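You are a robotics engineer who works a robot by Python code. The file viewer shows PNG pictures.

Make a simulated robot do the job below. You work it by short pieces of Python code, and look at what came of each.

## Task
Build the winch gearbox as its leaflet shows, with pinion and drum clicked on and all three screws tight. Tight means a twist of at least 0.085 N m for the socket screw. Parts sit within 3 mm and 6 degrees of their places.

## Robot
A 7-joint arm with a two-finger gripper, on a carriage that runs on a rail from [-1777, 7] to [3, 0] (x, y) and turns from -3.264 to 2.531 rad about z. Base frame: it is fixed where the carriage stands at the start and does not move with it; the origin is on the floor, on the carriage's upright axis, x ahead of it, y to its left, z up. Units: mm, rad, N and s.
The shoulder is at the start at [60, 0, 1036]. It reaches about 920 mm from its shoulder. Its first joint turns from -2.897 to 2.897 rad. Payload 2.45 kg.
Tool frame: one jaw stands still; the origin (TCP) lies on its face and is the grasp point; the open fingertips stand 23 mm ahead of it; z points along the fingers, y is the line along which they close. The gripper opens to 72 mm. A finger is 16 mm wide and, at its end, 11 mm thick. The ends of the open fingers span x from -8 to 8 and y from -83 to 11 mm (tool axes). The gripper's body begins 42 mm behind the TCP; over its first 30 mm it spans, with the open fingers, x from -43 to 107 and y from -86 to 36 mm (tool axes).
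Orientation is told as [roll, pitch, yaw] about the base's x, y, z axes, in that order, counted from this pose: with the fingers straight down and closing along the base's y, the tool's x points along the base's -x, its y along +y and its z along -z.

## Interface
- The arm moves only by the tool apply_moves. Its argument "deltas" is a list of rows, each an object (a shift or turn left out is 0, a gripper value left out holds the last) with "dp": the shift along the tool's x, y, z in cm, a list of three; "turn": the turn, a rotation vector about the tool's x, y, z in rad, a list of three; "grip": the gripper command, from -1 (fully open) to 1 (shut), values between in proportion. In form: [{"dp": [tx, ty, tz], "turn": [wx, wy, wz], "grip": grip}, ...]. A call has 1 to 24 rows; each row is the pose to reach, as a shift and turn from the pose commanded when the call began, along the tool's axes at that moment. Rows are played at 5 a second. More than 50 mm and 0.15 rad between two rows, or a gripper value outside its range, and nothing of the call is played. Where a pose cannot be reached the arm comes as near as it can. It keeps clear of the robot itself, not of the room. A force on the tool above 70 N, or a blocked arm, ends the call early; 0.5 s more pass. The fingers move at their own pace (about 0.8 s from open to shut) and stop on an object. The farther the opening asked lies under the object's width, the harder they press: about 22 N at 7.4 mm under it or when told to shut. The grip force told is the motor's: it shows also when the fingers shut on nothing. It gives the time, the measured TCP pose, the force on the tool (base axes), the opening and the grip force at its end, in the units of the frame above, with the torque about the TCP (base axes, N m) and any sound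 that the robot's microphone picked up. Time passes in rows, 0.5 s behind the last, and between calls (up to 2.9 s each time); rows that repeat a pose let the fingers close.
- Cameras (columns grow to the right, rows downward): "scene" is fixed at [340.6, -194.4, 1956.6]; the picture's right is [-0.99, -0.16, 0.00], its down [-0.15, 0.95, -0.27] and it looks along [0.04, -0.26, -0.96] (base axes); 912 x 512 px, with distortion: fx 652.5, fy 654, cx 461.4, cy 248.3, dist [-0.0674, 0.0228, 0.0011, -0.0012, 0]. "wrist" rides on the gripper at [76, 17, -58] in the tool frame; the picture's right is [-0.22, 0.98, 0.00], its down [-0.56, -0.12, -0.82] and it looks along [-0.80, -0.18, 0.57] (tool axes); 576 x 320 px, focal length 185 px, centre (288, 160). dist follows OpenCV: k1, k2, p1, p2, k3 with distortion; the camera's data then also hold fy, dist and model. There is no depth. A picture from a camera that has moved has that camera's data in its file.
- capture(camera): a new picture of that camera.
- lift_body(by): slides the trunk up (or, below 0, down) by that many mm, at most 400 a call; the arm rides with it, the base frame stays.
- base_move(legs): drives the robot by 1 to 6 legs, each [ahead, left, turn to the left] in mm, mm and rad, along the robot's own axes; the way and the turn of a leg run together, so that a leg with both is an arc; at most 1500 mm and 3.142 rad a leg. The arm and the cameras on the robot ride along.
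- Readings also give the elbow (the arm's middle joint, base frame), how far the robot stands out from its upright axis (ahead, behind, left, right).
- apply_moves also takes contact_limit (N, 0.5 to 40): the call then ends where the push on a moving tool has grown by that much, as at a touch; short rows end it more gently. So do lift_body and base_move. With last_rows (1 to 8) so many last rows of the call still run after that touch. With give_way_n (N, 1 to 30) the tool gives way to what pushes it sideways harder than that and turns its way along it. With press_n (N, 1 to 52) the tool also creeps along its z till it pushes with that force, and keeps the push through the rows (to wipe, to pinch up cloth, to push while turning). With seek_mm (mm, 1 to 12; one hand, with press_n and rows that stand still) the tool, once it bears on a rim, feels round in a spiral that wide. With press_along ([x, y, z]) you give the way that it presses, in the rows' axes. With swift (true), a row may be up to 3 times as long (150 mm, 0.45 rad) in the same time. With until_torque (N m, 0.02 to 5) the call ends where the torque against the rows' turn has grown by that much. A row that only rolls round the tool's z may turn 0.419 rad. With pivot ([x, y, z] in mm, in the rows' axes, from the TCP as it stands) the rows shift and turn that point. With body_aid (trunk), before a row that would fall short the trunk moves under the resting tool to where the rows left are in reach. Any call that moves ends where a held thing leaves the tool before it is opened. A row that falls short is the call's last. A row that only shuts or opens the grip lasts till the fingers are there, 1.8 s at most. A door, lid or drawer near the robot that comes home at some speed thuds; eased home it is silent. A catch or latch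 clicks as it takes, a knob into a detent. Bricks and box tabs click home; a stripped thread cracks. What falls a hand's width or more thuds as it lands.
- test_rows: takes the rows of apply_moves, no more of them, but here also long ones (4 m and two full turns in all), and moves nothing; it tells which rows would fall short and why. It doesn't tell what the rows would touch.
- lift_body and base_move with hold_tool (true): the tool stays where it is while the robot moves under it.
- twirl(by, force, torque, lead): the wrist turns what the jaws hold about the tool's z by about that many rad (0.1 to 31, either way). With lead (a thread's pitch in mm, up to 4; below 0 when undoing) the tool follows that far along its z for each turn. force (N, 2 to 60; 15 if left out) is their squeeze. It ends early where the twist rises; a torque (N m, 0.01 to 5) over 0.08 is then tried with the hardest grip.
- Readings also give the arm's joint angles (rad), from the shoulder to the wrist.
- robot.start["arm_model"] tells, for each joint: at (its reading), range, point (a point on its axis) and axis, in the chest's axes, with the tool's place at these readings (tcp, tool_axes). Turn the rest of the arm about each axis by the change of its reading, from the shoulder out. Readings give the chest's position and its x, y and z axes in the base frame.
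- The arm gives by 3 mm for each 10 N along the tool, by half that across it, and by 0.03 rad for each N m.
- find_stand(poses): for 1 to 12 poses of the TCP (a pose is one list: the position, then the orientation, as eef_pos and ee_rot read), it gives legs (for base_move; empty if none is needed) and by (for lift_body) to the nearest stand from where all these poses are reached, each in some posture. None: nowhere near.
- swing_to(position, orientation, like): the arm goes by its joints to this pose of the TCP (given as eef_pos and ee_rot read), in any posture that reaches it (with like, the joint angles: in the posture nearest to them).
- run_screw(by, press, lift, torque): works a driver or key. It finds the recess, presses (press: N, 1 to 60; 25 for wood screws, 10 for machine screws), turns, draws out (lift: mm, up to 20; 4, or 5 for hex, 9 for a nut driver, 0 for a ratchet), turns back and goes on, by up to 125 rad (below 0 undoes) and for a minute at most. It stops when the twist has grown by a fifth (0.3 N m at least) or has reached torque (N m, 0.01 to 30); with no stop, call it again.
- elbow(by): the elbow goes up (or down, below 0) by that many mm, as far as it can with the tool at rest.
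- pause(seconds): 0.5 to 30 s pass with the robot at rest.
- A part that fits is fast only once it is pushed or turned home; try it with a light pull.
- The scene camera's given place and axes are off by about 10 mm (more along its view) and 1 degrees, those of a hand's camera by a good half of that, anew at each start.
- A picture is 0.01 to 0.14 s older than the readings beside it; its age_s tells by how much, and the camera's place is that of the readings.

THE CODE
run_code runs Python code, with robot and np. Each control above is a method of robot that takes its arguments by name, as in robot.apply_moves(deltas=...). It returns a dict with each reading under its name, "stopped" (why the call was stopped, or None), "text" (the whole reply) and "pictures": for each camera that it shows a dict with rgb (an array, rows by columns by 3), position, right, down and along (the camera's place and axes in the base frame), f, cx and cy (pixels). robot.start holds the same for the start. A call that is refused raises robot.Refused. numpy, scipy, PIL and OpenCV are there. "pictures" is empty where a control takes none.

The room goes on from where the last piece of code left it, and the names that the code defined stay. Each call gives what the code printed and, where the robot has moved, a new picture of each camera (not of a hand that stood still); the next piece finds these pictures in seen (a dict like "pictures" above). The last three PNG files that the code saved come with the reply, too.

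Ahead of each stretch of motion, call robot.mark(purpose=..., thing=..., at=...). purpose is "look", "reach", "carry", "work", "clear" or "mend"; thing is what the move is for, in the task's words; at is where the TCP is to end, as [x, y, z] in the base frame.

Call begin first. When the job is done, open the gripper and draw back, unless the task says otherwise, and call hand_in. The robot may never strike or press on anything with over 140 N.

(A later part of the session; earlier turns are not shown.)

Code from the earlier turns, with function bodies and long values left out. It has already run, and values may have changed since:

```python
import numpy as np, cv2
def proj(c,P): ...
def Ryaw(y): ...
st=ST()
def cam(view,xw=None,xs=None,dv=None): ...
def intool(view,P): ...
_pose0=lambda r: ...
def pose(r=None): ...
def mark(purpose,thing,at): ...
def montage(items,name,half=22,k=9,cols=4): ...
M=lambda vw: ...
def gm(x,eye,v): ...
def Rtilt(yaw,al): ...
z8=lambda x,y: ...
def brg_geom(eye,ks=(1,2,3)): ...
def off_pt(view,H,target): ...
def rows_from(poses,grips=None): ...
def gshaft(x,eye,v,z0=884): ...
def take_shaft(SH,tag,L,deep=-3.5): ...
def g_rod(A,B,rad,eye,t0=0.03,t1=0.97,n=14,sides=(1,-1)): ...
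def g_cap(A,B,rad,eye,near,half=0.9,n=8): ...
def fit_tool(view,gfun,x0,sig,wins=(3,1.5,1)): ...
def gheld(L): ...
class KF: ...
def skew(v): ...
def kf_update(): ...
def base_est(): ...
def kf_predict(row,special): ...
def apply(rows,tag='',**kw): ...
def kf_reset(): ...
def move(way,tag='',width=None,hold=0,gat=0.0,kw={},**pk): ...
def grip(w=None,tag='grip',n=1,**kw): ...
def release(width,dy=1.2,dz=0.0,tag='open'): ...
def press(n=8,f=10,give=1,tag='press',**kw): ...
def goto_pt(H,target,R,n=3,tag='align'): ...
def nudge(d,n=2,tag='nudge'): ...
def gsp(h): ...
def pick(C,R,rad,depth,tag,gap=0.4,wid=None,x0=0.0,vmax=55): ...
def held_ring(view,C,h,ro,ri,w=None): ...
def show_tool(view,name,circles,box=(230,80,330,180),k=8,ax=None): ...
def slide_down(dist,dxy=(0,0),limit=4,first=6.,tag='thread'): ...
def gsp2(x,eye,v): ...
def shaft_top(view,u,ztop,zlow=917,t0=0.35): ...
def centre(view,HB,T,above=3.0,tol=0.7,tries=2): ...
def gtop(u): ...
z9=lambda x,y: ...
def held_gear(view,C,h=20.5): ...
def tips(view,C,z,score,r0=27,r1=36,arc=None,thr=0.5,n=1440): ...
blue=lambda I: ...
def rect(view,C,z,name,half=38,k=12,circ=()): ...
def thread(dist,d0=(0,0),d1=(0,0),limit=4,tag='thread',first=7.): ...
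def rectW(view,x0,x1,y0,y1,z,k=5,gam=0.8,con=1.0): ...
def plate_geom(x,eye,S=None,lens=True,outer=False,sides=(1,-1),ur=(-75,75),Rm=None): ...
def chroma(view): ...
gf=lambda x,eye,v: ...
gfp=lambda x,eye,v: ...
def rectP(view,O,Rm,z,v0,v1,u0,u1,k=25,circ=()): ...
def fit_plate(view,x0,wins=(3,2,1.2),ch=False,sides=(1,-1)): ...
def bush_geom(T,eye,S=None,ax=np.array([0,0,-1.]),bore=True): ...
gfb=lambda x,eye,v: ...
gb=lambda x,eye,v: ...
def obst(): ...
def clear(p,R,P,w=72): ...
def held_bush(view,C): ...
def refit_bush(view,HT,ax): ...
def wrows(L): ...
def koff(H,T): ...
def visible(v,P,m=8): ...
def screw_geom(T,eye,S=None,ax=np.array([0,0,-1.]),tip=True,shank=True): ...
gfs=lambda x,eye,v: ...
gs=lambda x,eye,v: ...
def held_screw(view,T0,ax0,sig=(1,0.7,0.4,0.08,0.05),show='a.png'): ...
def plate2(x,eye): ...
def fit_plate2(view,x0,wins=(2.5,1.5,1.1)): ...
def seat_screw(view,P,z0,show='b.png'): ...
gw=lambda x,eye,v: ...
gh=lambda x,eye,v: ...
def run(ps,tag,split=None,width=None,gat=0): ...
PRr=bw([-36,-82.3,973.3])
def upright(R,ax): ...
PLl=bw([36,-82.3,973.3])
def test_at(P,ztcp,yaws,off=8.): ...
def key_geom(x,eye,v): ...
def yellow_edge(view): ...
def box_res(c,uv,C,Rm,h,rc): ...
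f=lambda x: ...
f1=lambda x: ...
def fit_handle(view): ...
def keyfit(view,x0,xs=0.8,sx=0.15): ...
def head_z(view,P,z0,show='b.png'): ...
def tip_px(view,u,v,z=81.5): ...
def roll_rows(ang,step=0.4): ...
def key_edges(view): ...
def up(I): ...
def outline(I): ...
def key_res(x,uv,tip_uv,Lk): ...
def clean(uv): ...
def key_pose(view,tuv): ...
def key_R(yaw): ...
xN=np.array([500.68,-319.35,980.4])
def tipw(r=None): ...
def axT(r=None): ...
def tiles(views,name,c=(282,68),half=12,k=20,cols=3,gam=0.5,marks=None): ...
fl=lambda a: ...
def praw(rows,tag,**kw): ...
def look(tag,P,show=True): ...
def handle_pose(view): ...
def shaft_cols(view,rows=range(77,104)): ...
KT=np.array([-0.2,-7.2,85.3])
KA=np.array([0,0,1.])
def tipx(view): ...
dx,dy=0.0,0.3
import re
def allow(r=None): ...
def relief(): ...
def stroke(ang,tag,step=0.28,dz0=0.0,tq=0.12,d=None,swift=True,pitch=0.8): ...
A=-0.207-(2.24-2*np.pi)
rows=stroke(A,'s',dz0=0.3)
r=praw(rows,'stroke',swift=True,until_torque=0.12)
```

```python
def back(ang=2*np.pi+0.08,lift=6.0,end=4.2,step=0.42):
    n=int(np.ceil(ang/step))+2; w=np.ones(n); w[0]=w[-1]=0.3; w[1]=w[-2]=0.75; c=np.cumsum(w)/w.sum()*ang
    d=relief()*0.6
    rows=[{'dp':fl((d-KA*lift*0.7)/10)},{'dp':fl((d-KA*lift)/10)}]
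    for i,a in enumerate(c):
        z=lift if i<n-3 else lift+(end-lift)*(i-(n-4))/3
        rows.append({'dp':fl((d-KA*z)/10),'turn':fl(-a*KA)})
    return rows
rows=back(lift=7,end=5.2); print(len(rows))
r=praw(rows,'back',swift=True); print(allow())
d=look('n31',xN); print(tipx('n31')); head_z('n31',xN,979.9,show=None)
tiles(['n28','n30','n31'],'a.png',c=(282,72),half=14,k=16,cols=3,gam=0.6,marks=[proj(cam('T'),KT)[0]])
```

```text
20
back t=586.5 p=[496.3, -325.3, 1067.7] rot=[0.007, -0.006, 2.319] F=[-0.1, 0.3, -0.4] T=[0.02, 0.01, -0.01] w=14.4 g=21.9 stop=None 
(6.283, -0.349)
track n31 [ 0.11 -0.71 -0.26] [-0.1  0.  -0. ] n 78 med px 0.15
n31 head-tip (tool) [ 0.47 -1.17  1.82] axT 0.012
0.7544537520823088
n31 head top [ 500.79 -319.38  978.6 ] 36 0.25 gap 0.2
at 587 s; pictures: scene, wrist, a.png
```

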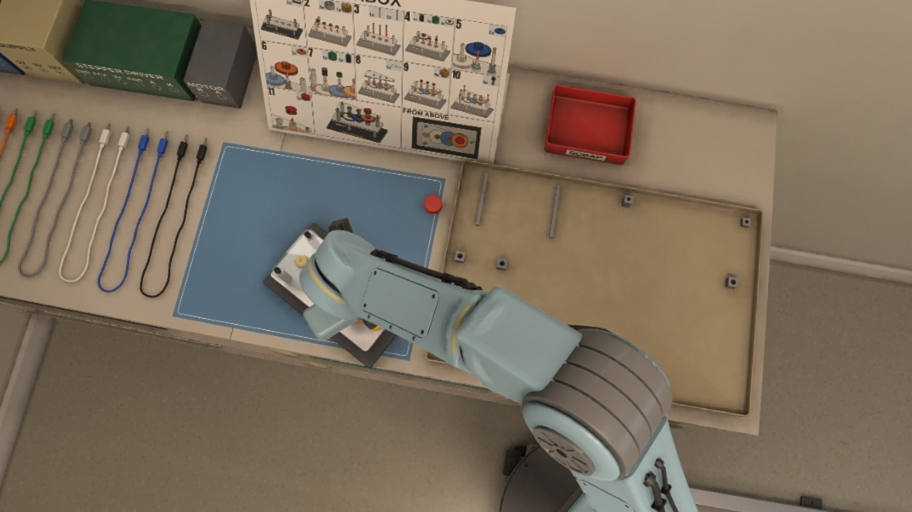

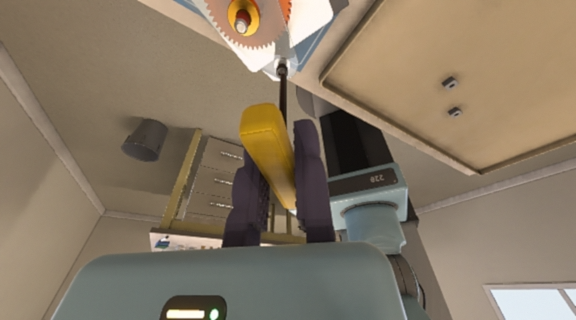

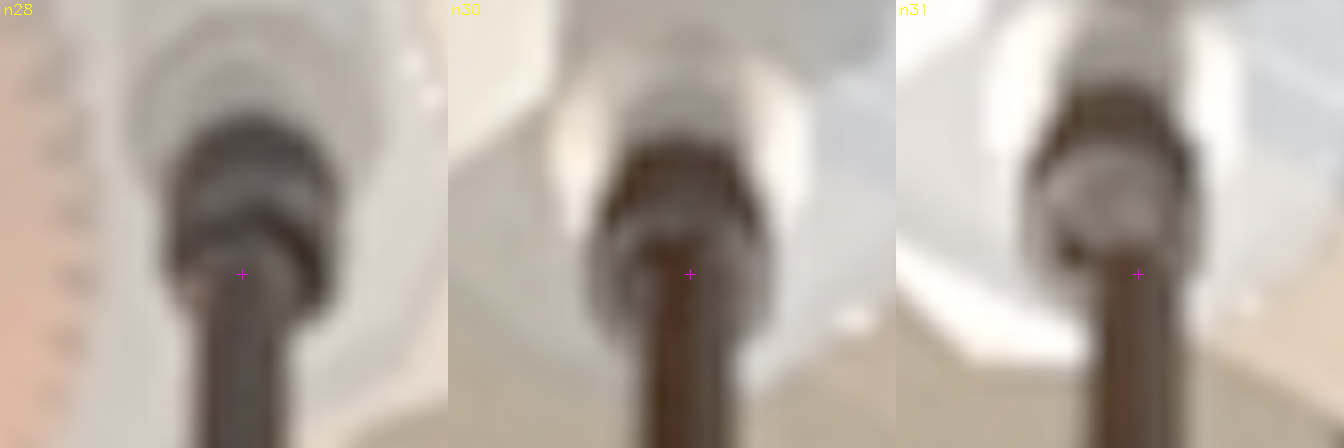

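```python
for v in ['h22','h22b','i22','j22','k22','n22','n23','n24','n25','n26','n27','n28','n29','n30','n31']: head_z(v,xN,979.6,show=None)
montage([(v,np.r_[xN[:2],977]) for v in ['n22','n23','n24','n30','n31','n26','n27','n29']],'a.png',half=12,k=15)
```

```text
h22 head top [ 500.65 -319.18  981.77] 38 0.2 gap 3.37
h22b head top [ 500.69 -319.09  981.45] 38 0.17 gap 3.05
i22 head top [ 500.71 -319.42  980.72] 38 0.1 gap 2.32
j22 head top [ 500.71 -319.44  981.06] 38 0.1 gap 2.66
k22 head top [ 500.53 -319.42  979.58] 38 0.2 gap 1.18
n22 head top [ 500.81 -319.36  979.02] 38 0.37 gap 0.62
n23 head top [ 500.83 -319.35  979.15] 38 0.35 gap 0.75
n24 head top [ 500.69 -319.38  979.69] 37 0.1 gap 1.29
n25 head top [ 500.59 -319.45  979.54] 37 0.22 gap 1.14
n26 head top [ 500.58 -319.38  981.05] 38 0.19 gap 2.65
n27 head top [ 500.63 -319.39  980.72] 38 0.1 gap 2.32
n28 head top [ 500.69 -319.42  980.71] 38 0.09 gap 2.31
n29 head top [ 500.53 -319.49  979.81] 38 0.19 gap 1.41
n30 head top [ 500.7  -319.43  979.11] 38 0.21 gap 0.71
n31 head top [ 500.79 -319.37  978.6 ] 36 0.24 gap 0.2
at 587 s; pictures: a.png
```

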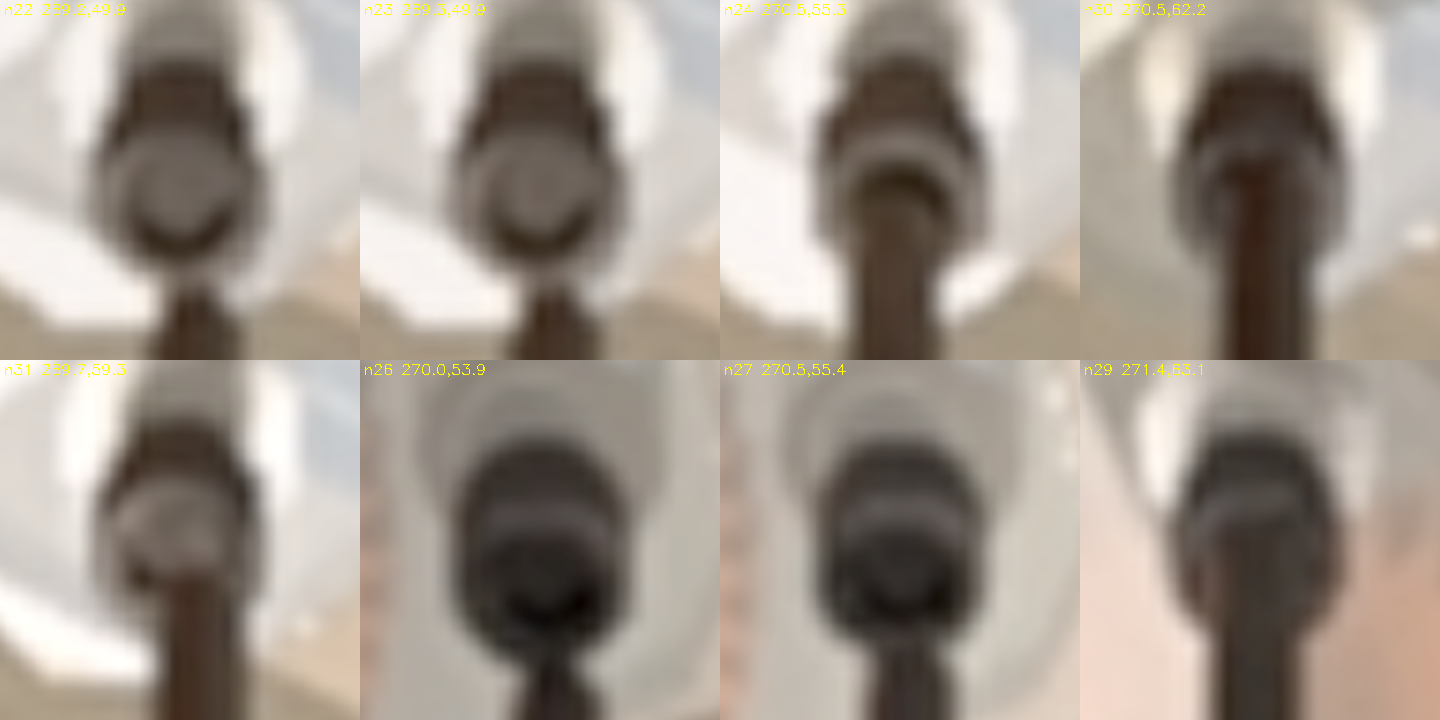

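```python
KT=np.array([0.5,-7.2,85.3]); xN=np.array([500.68,-319.38,979.9])
def enter(d,tag,turn=0.55,gain=0.75,over=1.5,step=0.06,tq=0.08):
    lat=np.array([d[0],d[1],0])*gain; h=d[2]; rows=[]
    for z in [h-0.8,h+0.4,h+over]: rows.append({'dp':fl((lat+KA*z)/10)})
    n=int(round(turn/step))
    for i in range(1,n+1): rows.append({'dp':fl((lat+KA*(h+over+0.5*i/n))/10),'turn':fl(KA*turn*i/n)})
    return praw(rows,tag,until_torque=tq)
d=intool('n31',xN)-KT; print(d)
r=enter(d,'enter',turn=0.42)
d=look('n32',xN); print(tipx('n32'))
tiles(['n30','n31','n32'],'a.png',c=(282,72),half=14,k=16,cols=3,gam=0.6,marks=[proj(cam('T'),KT)[0]])
```

```text
[-0.201 -1.149  2.316]
enter t=588.8 p=[494.7, -320.7, 1064.9] rot=[0.002, 0.001, 1.902] F=[0.5, -0.3, -0.6] T=[0.01, -0.02, 0.02] w=14.4 g=21.9 stop=None 
track n32 [-0.11 -1.19 -0.46] [-0.3 -0.   0. ] n 82 med px 0.37
n32 head-tip (tool) [-0.56  0.51 -0.65] axT -0.023
0.588415125406437
at 589 s; pictures: scene, wrist, a.png
```

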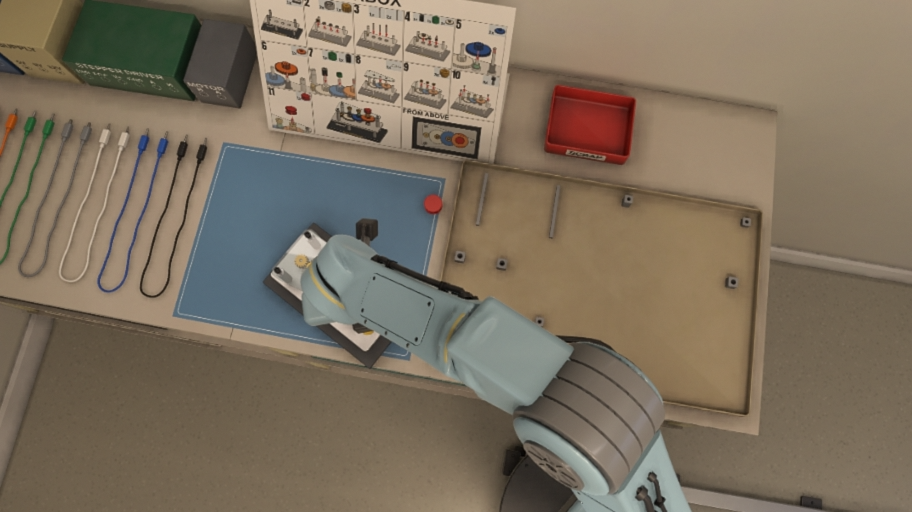

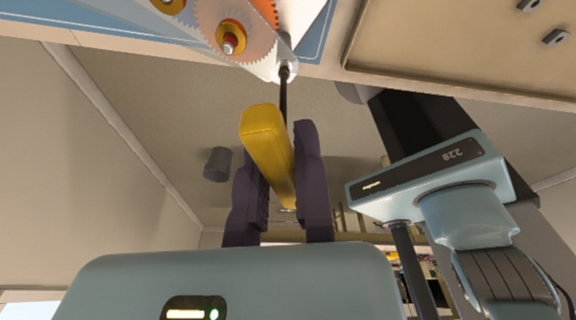

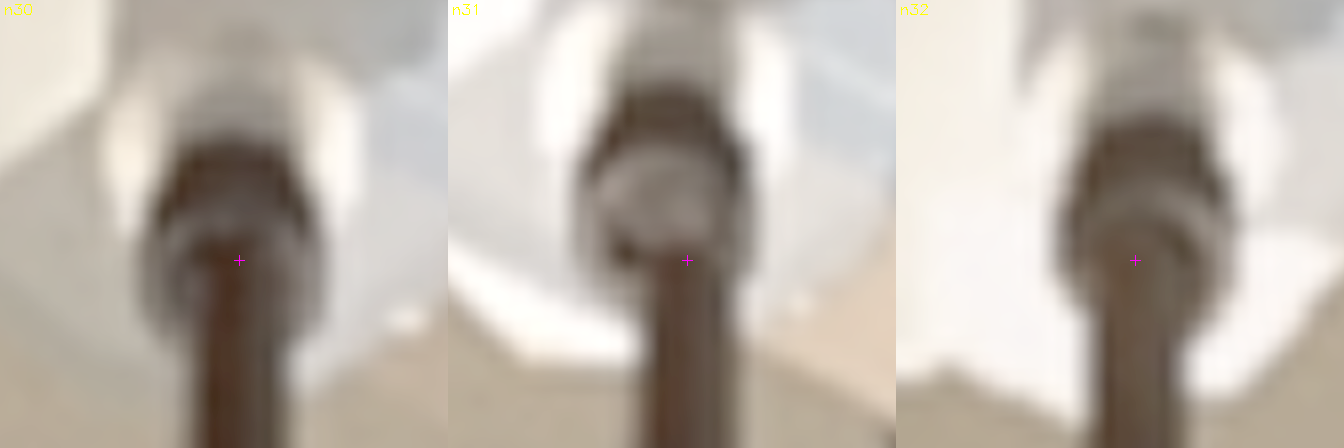

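```python
def slow(ang,step,tag,tq=0.06,pn=3,d=None):
    n=int(np.ceil(ang/step-1e-6)); d=relief() if d is None else np.array(d,float)
    rows=[{'dp':fl(d*min(1,i/2)/10),'turn':fl(KA*ang*i/n)} for i in range(1,n+1)]
    kw={'press_n':pn} if pn else {}
    r=praw(rows,tag,until_torque=tq,**kw); print('   tip',(tipw()-xN).round(2),'axT',round(axT(),3)); return r
r=slow(2.4,0.1,'turn',d=[-0.2,0.3,0])
d=look('n33',xN); print(tipx('n33'))
tiles(['n30','n32','n33'],'a.png',c=(282,72),half=14,k=16,cols=3,gam=0.6,marks=[proj(cam('T'),KT)[0]])
```

```text
turn t=594.0 p=[505.8, -312.8, 1061.1] rot=[-0.001, 0.013, -0.499] F=[-1.5, 2.7, 2.7] T=[0.14, 0.18, 0.0] w=14.4 g=21.8 stop=None 
   tip [-0.4   0.88 -3.71] axT -0.021
track n33 [-0.09 -0.14 -0.31] [-0.   0.   0.7] n 196 med px 0.3
n33 head-tip (tool) [-0.67 -0.29 -3.92] axT -0.021
-0.1909174810945178
at 594 s; pictures: scene, wrist, a.png
```

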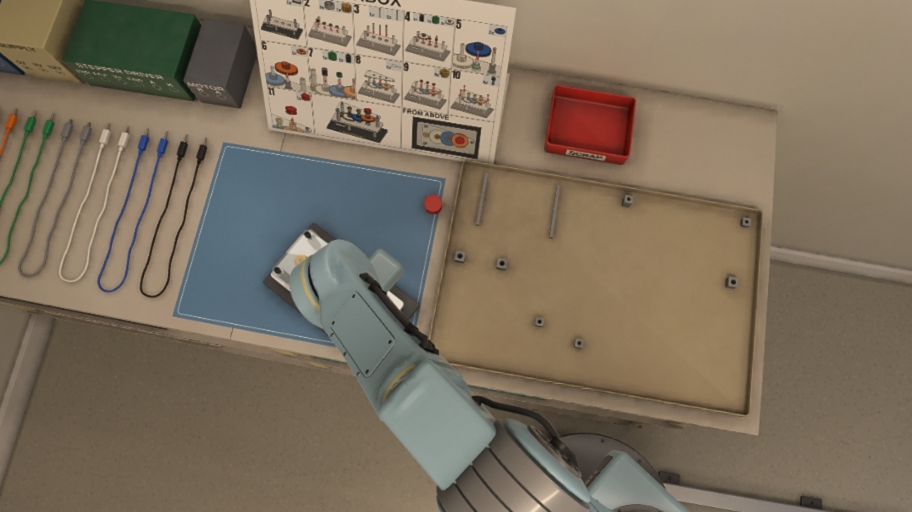

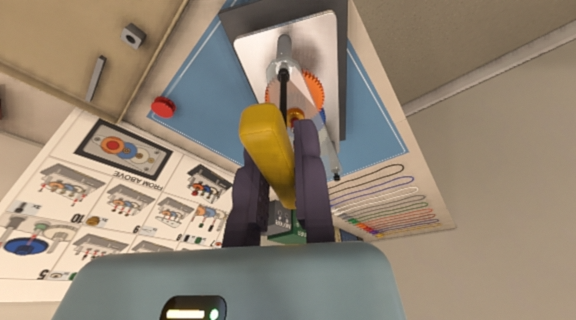

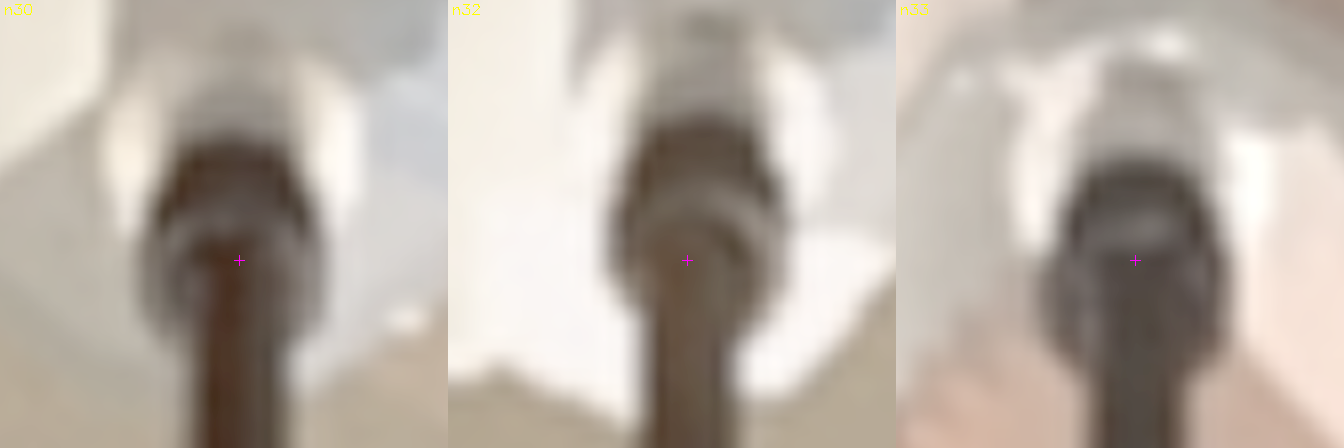

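```python
r=slow(2.4,0.1,'turn')
if not r['stopped']: r=slow(4.04-2.9,0.1,'turn')
print(allow())
d=look('n34',xN); print(tipx('n34')); head_z('n34',xN,979,show=None)
tiles(['n30','n33','n34'],'a.png',c=(282,72),half=14,k=16,cols=3,gam=0.6,marks=[proj(cam('T'),KT)[0]])
```

```text
turn t=597.0 p=[509.3, -319.2, 1060.1] rot=[0.0, 0.0, -1.584] F=[0.9, 1.0, 0.3] T=[0.06, -0.04, 0.02] w=14.4 g=21.6 stop=stopped in row 12: the torque grew by the amount asked; the commanded pose is now the measured one stopped in row 12: the torque grew by the amount asked; the commanded pose is now the measured one
   tip [ 0.51  1.05 -4.38] axT -0.028
(4.189, -4.189)
track n34 [0.26 0.15 0.31] [ 0.  -0.2  0.7] n 243 med px 0.27
n34 head-tip (tool) [-1.24 -0.49 -3.91] axT -0.028
-0.2433781054993767
n34 head top [ 500.93 -319.33  977.52] 38 0.2 gap -0.88
at 597 s; pictures: scene, wrist, a.png
```

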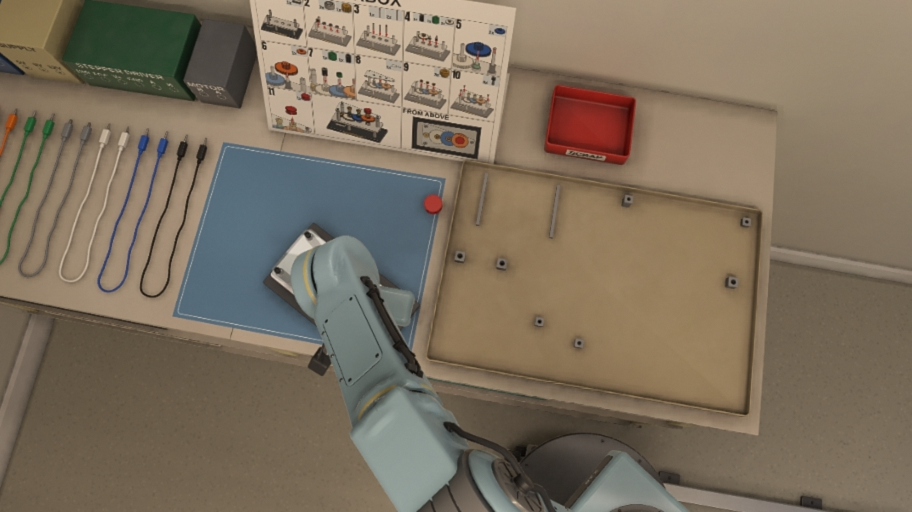

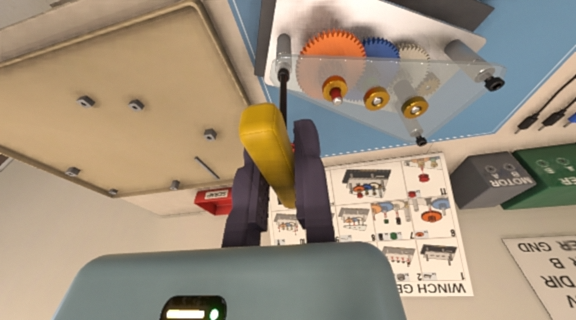

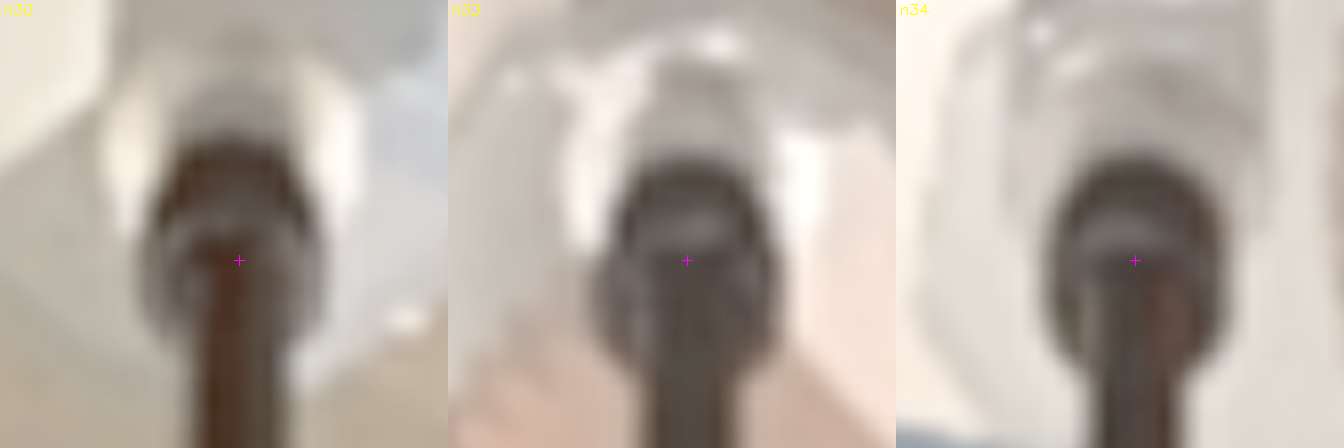

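```python
def step(a,tag='step',pn=None,hold=2,d=(0,0,0)):
    n=max(1,int(np.ceil(abs(a)/0.03-1e-6)))
    rows=[{'dp':fl(np.array(d,float)/10),'turn':fl(KA*a*i/n)} for i in range(1,n+1)]; rows+=[rows[-1]]*(hold-1)
    r=praw(rows,tag,**({'press_n':pn} if pn else {})); print('   tip',(tipw()-xN).round(2),'axT',round(axT(),3)); return r
r=step(0.05,d=(0,0,0.7)); print(r['text'])
```

```text
step t=597.6 p=[508.6, -319.2, 1060.8] rot=[0.0, 0.006, -1.628] F=[-0.5, 2.1, 2.3] T=[0.09, 0.0, 0.08] w=14.4 g=21.8 stop=None 
   tip [ 0.49  1.78 -3.95] axT -0.095
time: 597.6
eef_pos: [508.6, -319.2, 1060.8]
ee_rot: [0.0, 0.006, -1.628]
contact_force: [-0.5, 2.1, 2.3]
torque: [0.09, 0.0, 0.08]
width: 14.4
grip_force: 21.8
joint angles: [-0.367, 0.665, -0.531, 1.63, 0.094, 1.122, 0.44]
elbow: [316.9, -110.9, 1400.1]
joints allow a turn about the tool's z of: [4.189, -4.189]
trunk travel left (down, up): [-585.0, 5.0]
robot x, y, heading: [-0.7, 2.3, -0.584]
stands out: [664.0, 1733.0, 223.0, 1183.0]
chest position: [-1.9, 0.3, 1102.5]
chest axes: [[0.837, -0.5472, 0.0002], [0.5472, 0.837, -0.0001], [-0.0001, 0.0002, 1.0]]
at 598 s; pictures: scene, wrist
```

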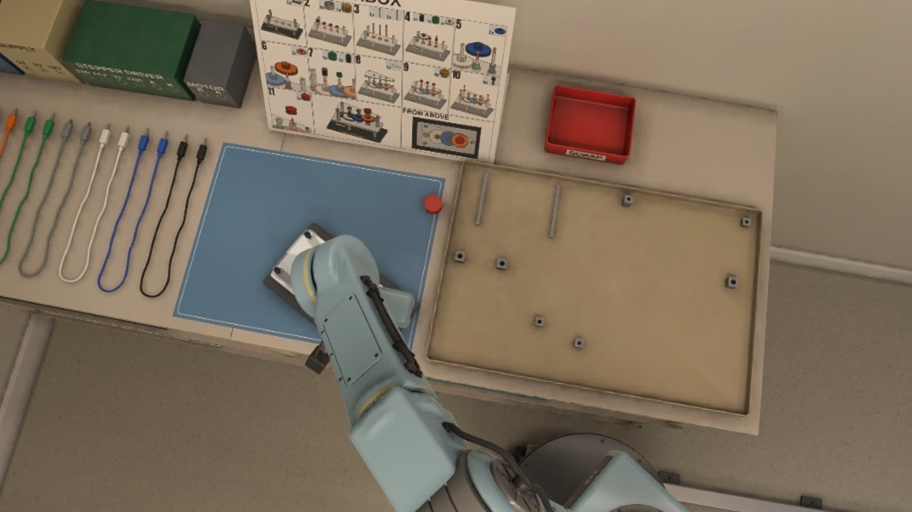

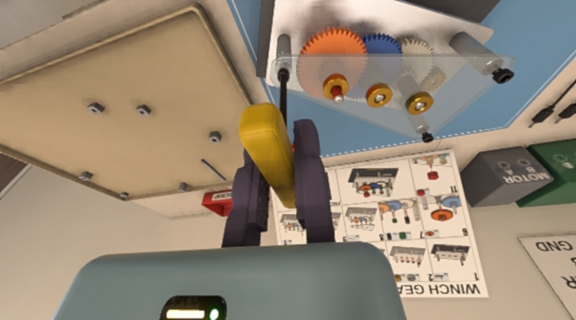

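```python
r=step(0.045,d=relief()*0.7)
```

```text
step t=598.4 p=[508.6, -319.1, 1060.8] rot=[0.0, 0.0, -1.675] F=[0.1, 0.2, 1.7] T=[-0.02, -0.01, 0.1] w=14.4 g=21.7 stop=None 
   tip [ 0.72  1.83 -4.15] axT -0.102
at 598 s; pictures: scene, wrist
```

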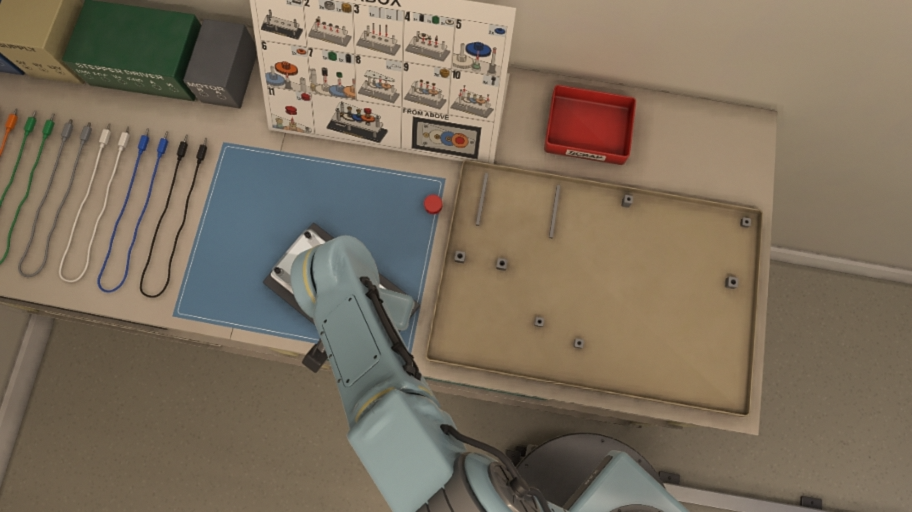

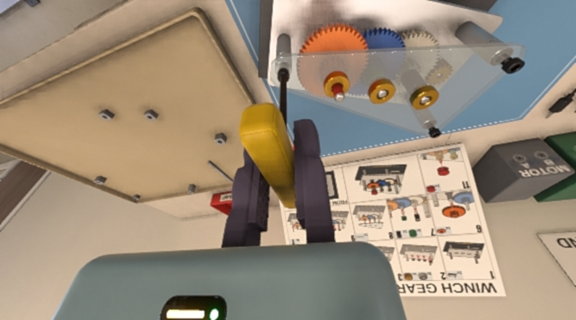

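```python
for i in range(5):
    c=robot.capture(camera='wrist'); print({k:c[k] for k in c if k in('time','torque','contact_force')})
```

```text
{}
{}
{}
{}
{}
at 598 s; pictures: none, as the robot has not moved
```

```python
def rd(n=2,s=0.5):
    out=[]
    for i in range(n):
        r=robot.pause(seconds=s); st.r=r; out.append(axT(r)); print(r['contact_force'],r['torque'],[l for l in r['text'].split('\n') if 'mean' in l or 'sound' in l])
    print('axT',np.round(out,3),np.mean(out).round(3)); return np.mean(out)
rd(3)
```

```text
[0.8, -0.3, 3.0] [0.0, 0.02, 0.02] ['mean force: [0.3, 0.45, 2.93]']
[0.5, 0.3, 3.6] [-0.05, 0.04, 0.08] ['mean force: [0.54, 0.34, 3.3]']
[0.3, -0.2, 3.6] [-0.01, 0.01, 0.08] ['mean force: [-0.03, 0.09, 2.98]']
axT [-0.019 -0.083 -0.079] -0.06
at 600 s; pictures: scene, wrist
```

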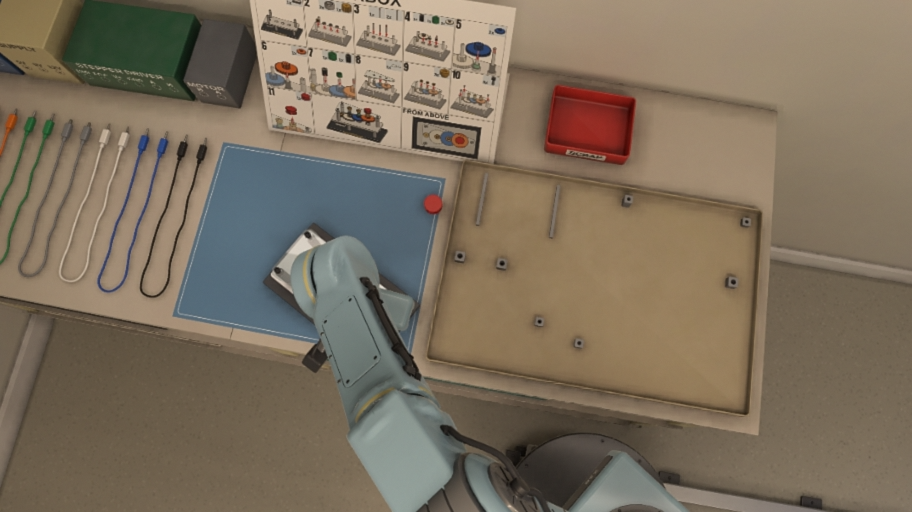

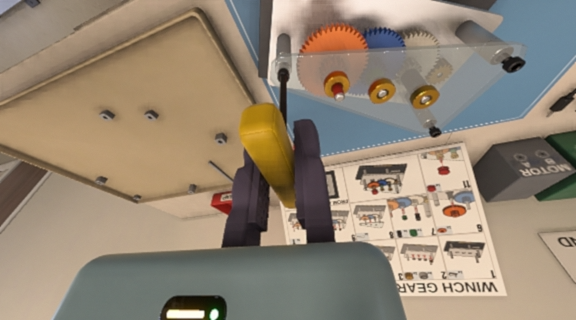

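```python
r=step(0.12); rd(2)
```

```text
step t=601.0 p=[507.2, -319.7, 1060.7] rot=[0.007, 0.001, -1.792] F=[2.8, 0.1, 2.3] T=[-0.09, -0.15, 0.16] w=14.4 g=22.4 stop=None 
   tip [ 0.21  1.14 -3.77] axT -0.167
[2.0, 0.8, 3.4] [0.0, -0.09, 0.16] ['mean force: [2.2, 0.01, 2.83]']
[2.3, -0.6, 3.4] [-0.02, -0.13, 0.13] ['mean force: [2.72, 0.02, 3.07]']
axT [-0.17  -0.131] -0.15
at 602 s; pictures: scene, wrist
```

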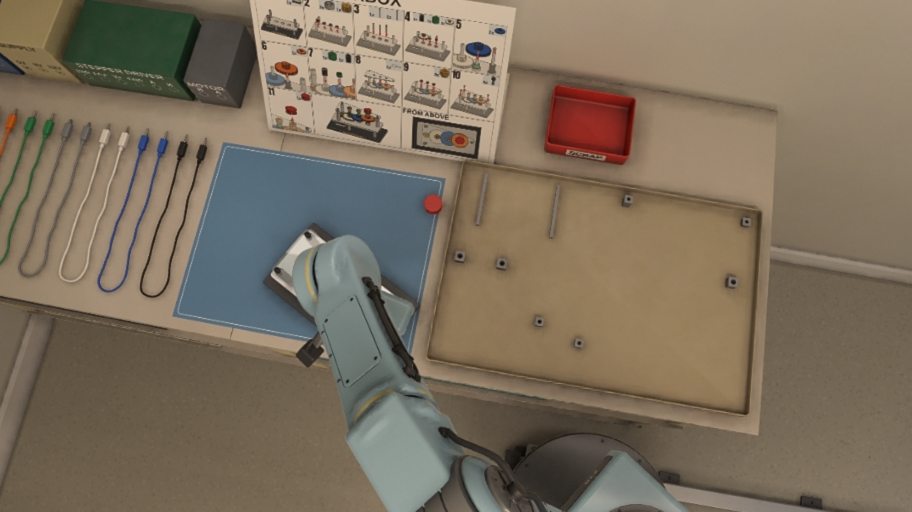

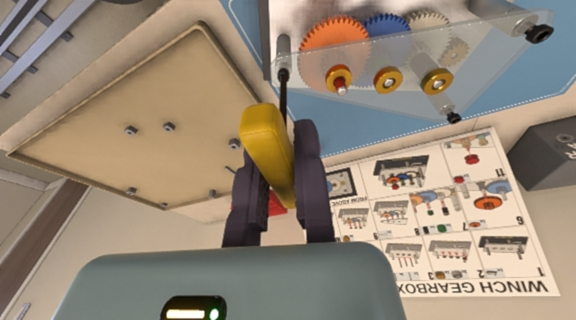

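```python
KT=np.array([0.0,-7.2,85.3])
print(PLl,PRr)
xL=np.array([PLl[0],PLl[1],982.7]); xR=np.array([PRr[0],PRr[1],982.7])
print(robot.test_rows(deltas=rows_from([(np.r_[xL[:2],988]-Ryaw(-1.0)@KT,Ryaw(-1.0))]))['text'])
def ease(n): 
    t=np.linspace(0,1,n+1)[1:]; return t*t*(3-2*t)
def hop(P,dyaw,ztop,zend,n=18,relax=0.2):
    p,R=_pose0(st.r); tip=p+R@KT; yaw=st.r['ee_rot'][2]; R=Ryaw(yaw); rows=[]
    W=lambda q,a:{'dp':fl(R.T@(np.array(q)-tip)/10),'turn':[0,0,float(-a)]}
    rows+=[W(tip,relax*0.8),W(tip+[0,0,4],relax),W(tip+[0,0,13],relax)]
    s=ease(n)
    for i,u in enumerate(s):
        t=(i+1)/n; z=np.interp(t,[0,0.12,0.25,0.6,0.85,1],[tip[2]+13,tip[2]+23,ztop,ztop,zend+4,zend])
        rows.append(W(np.r_[tip[:2]+(P[:2]-tip[:2])*u,z],relax+(dyaw-relax)*u))
    return rows
rows=hop(xL,2.28+1.792,1005,990,n=18)
for q in rows: print(np.round(q['dp'],2),np.round(q['turn'],2))
```

```text
[ 664.356 -362.824  973.3  ] [ 631.499 -426.89   973.3  ]
every row is in reach
[0. 0. 0.] [ 0.    0.   -0.16]
[ 0.   0.  -0.4] [ 0.   0.  -0.2]
[ 0.   0.  -1.3] [ 0.   0.  -0.2]
[-0.01  0.15 -1.76] [ 0.    0.   -0.23]
[-0.03  0.58 -2.23] [ 0.    0.   -0.33]
[-0.05  1.26 -2.52] [ 0.    0.   -0.49]
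[-0.09  2.14 -2.79] [ 0.    0.   -0.69]
[-0.14  3.2  -2.92] [ 0.    0.   -0.93]
[-0.19  4.4  -2.92] [ 0.   0.  -1.2]
[-0.25  5.7  -2.92] [ 0.   0.  -1.5]
[-0.31  7.07 -2.92] [ 0.    0.   -1.81]
[-0.37  8.48 -2.92] [ 0.    0.   -2.14]
[-0.43  9.89 -2.92] [ 0.    0.   -2.46]
[-0.49 11.26 -2.87] [ 0.    0.   -2.77]
[-0.55 12.56 -2.63] [ 0.    0.   -3.07]
[-0.6  13.76 -2.39] [ 0.    0.   -3.34]
[-0.65 14.82 -2.14] [ 0.    0.   -3.58]
[-0.69 15.7  -1.9 ] [ 0.    0.   -3.79]
[-0.71 16.38 -1.72] [ 0.    0.   -3.94]
[-0.73 16.81 -1.57] [ 0.    0.   -4.04]
[-0.74 16.96 -1.42] [ 0.    0.   -4.07]
at 602 s; pictures: scene, wrist
```

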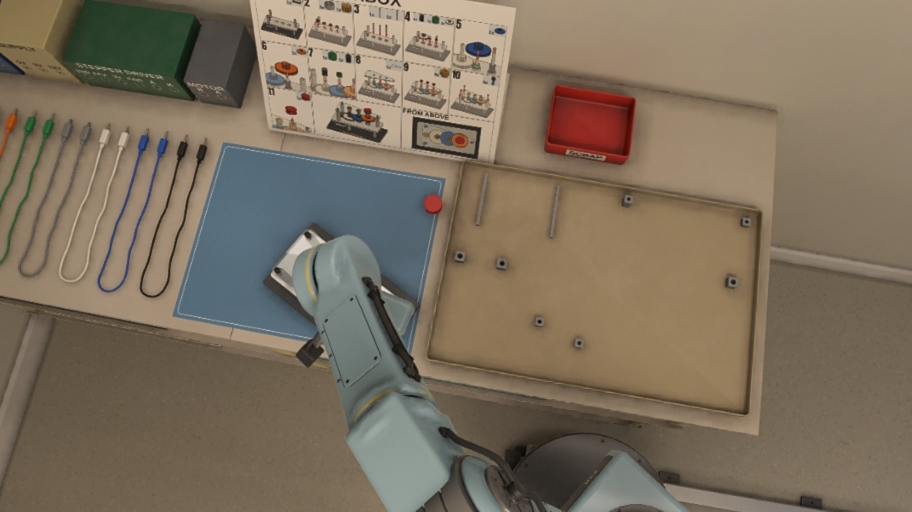

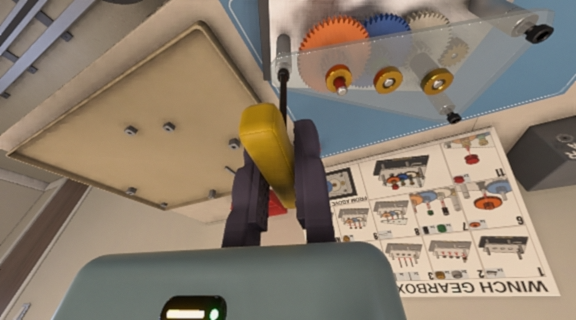

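```python
mark('clear','screw',pose()[0]+[0,0,13])
r=step(-0.09,hold=1,d=relief()*0.7)
```

```text
step t=602.9 p=[507.3, -319.2, 1060.6] rot=[0.005, 0.005, -1.714] F=[0.9, 0.7, 3.3] T=[0.07, -0.04, 0.03] w=14.4 g=21.8 stop=None 
   tip [-0.33  1.17 -4.23] axT -0.036
at 603 s; pictures: scene, wrist
```

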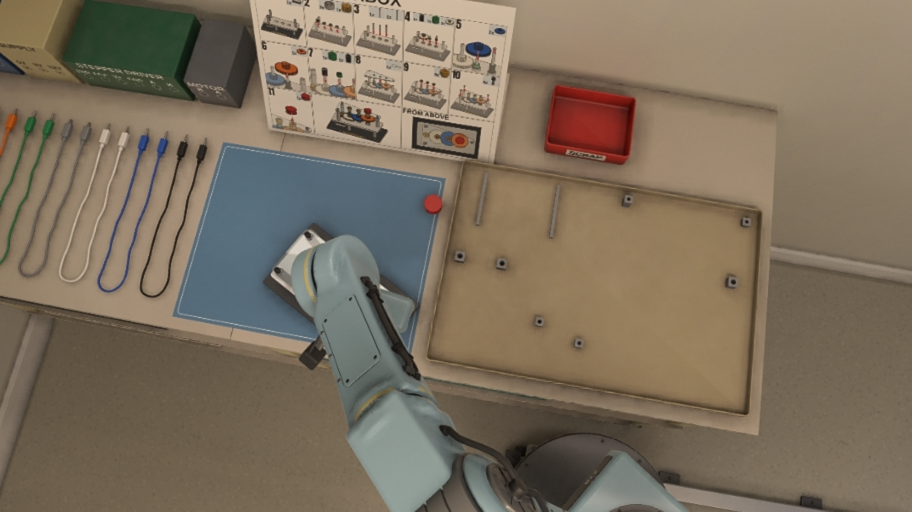

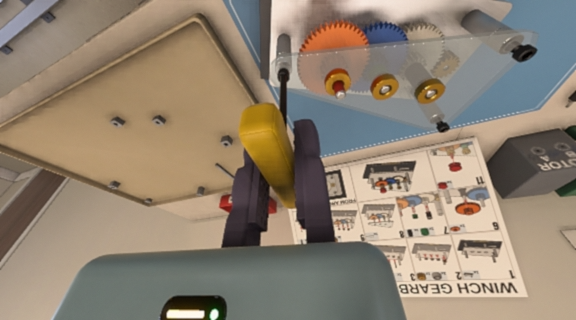

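```python
rows=hop(xL,2.28+1.714,1006,990.5,n=18,relax=0.04)
mark('carry','hex key',np.r_[xL[:2],990.5]-Ryaw(2.28)@KT)
r=praw(rows,'hop',swift=True); print(allow())
d=look('L1',xL); print(tipx('L1')); head_z('L1',xL,982.7,show=None)
tiles(['n23','n31','L1'],'a.png',c=(282,70),half=14,k=16,cols=3,gam=0.6,marks=[proj(cam('T'),KT)[0]])
```

```text
hop t=607.8 p=[657.6, -365.2, 1076.5] rot=[-0.003, 0.001, 2.235] F=[-1.1, -0.6, -0.1] T=[0.0, 0.0, -0.02] w=14.4 g=22.3 stop=None out of reach, approached as far as the arm can: row 21 (row 21: joint 7 at its end (1 is at the shoulder); short by 3.0 mm and 0.052 rad)
(5.934, 0.0)
track L1 [ 0.16 -0.58  0.35] [-0.2  0.   0.4] n 168 med px 0.29
L1 head-tip (tool) [2.32 0.1  9.67] axT 0.021
0.5220884146094957
L1 head top [ 664.47 -362.86  981.78] 29 0.41 gap 3.38
at 608 s; pictures: scene, wrist, a.png
```

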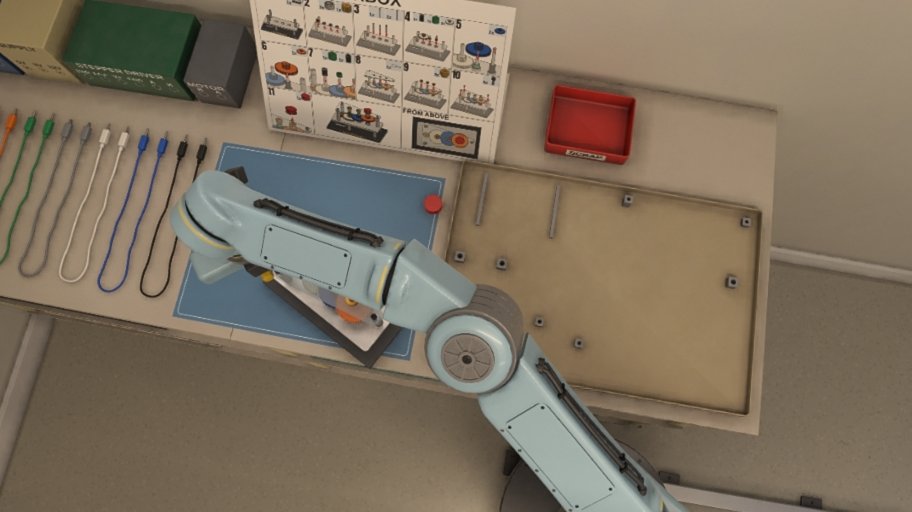

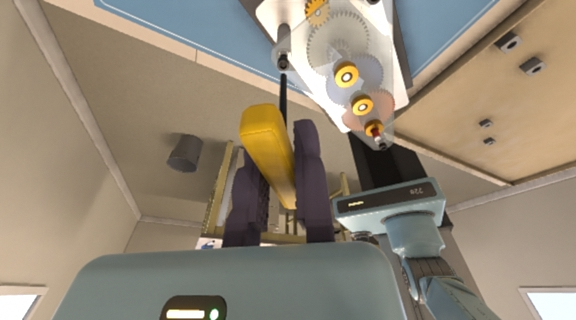

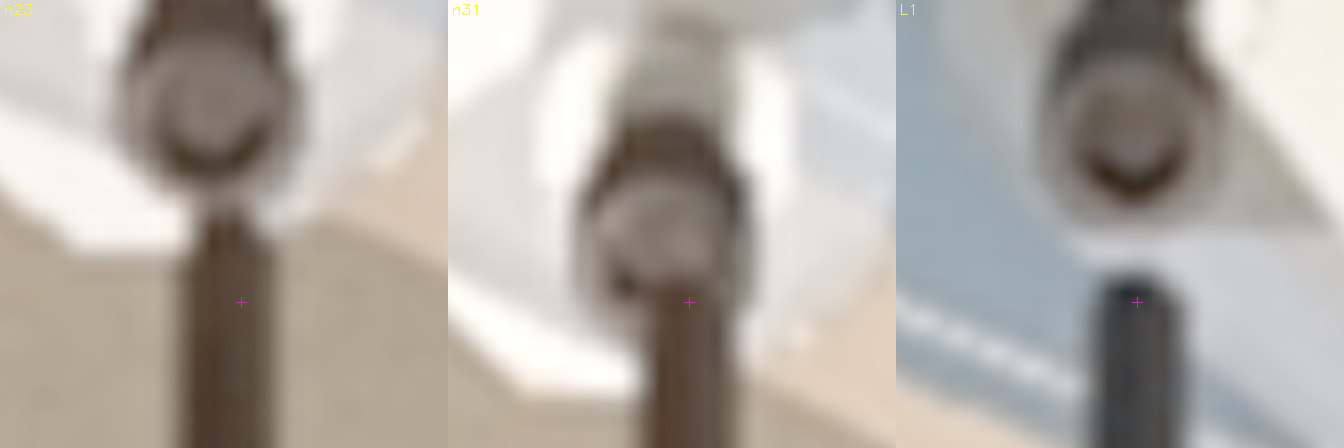

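```python
KT=np.array([0.15,-7.2,85.3]); xL=np.array([664.42,-362.85,983.0])
d=intool('L1',xL)-KT; print(d)
mark('work','screw',np.r_[xL[:2],975.8]-Ryaw(0)@KT)
rows=[{'dp':fl(np.array([d[0]*s*0.5,d[1]*s*0.5,(d[2]-2.8)*s*0.8])/10),'turn':[0,0,0.3*s]} for s in (0.3,0.7,1.0)]
r=praw(rows,'down'); print(allow())
d=look('L2',xL); print(tipx('L2')); head_z('L2',xL,982.,show=None)
tiles(['n31','L1','L2'],'a.png',c=(282,70),half=14,k=16,cols=3,gam=0.6,marks=[proj(cam('T'),KT)[0]])
```

```text
[2.227 0.067 9.369]
down t=608.9 p=[657.5, -366.2, 1071.6] rot=[-0.005, -0.001, 1.936] F=[-0.7, 0.4, -0.1] T=[0.01, -0.06, 0.01] w=14.4 g=21.8 stop=None 
(5.585, -0.175)
track L2 [ 0.88 -0.2  -0.02] [-0.1 -0.3  0.5] n 149 med px 0.2
L2 head-tip (tool) [-0.17  0.69  3.53] axT -0.006
0.5106406868159346
L2 head top [ 664.24 -362.95  982.43] 36 0.28 gap 4.03
at 609 s; pictures: scene, wrist, a.png
```

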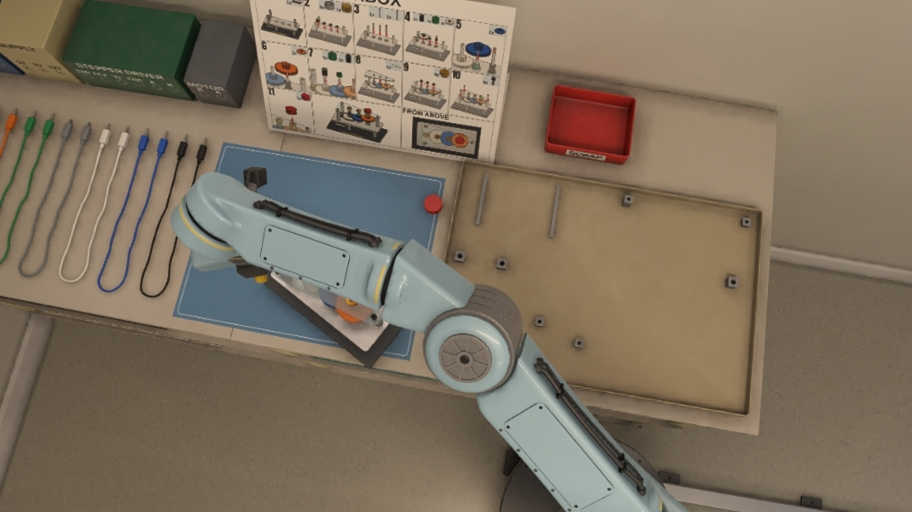

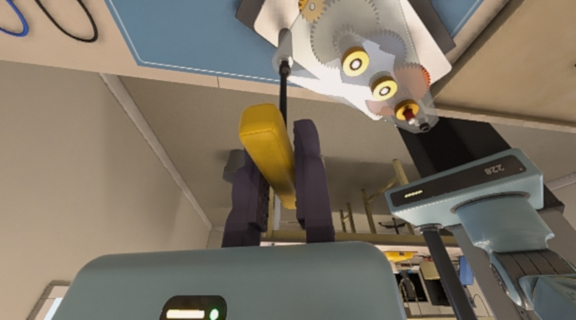

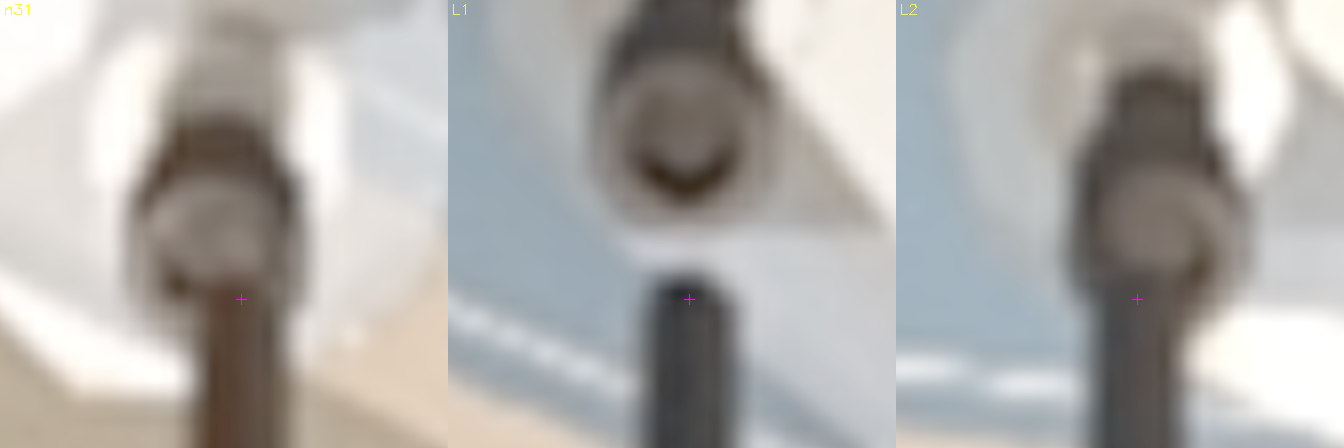

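```python
xL=np.array([664.33,-362.9,983.0]); d=intool('L2',xL)-KT; print(d)
r=enter(d,'enter',turn=1.15,step=0.09,gain=0.8,over=1.6)
d=look('L3',xL); print(tipx('L3'))
tiles(['n33','L2','L3'],'a.png',c=(282,70),half=14,k=16,cols=3,gam=0.6,marks=[proj(cam('T'),KT)[0]])
```

```text
[-0.155  0.793  3.531]
enter t=612.5 p=[659.1, -357.8, 1065.2] rot=[-0.001, 0.003, 0.787] F=[-0.2, -1.4, -2.0] T=[-0.04, -0.02, 0.01] w=14.4 g=22.0 stop=None 
track L3 [0.2  0.12 0.15] [ 0.  -0.2  0.1] n 84 med px 0.27
L3 head-tip (tool) [-0.3  -0.5  -2.05] axT -0.018
1.1414475940720574
at 612 s; pictures: scene, wrist, a.png
```

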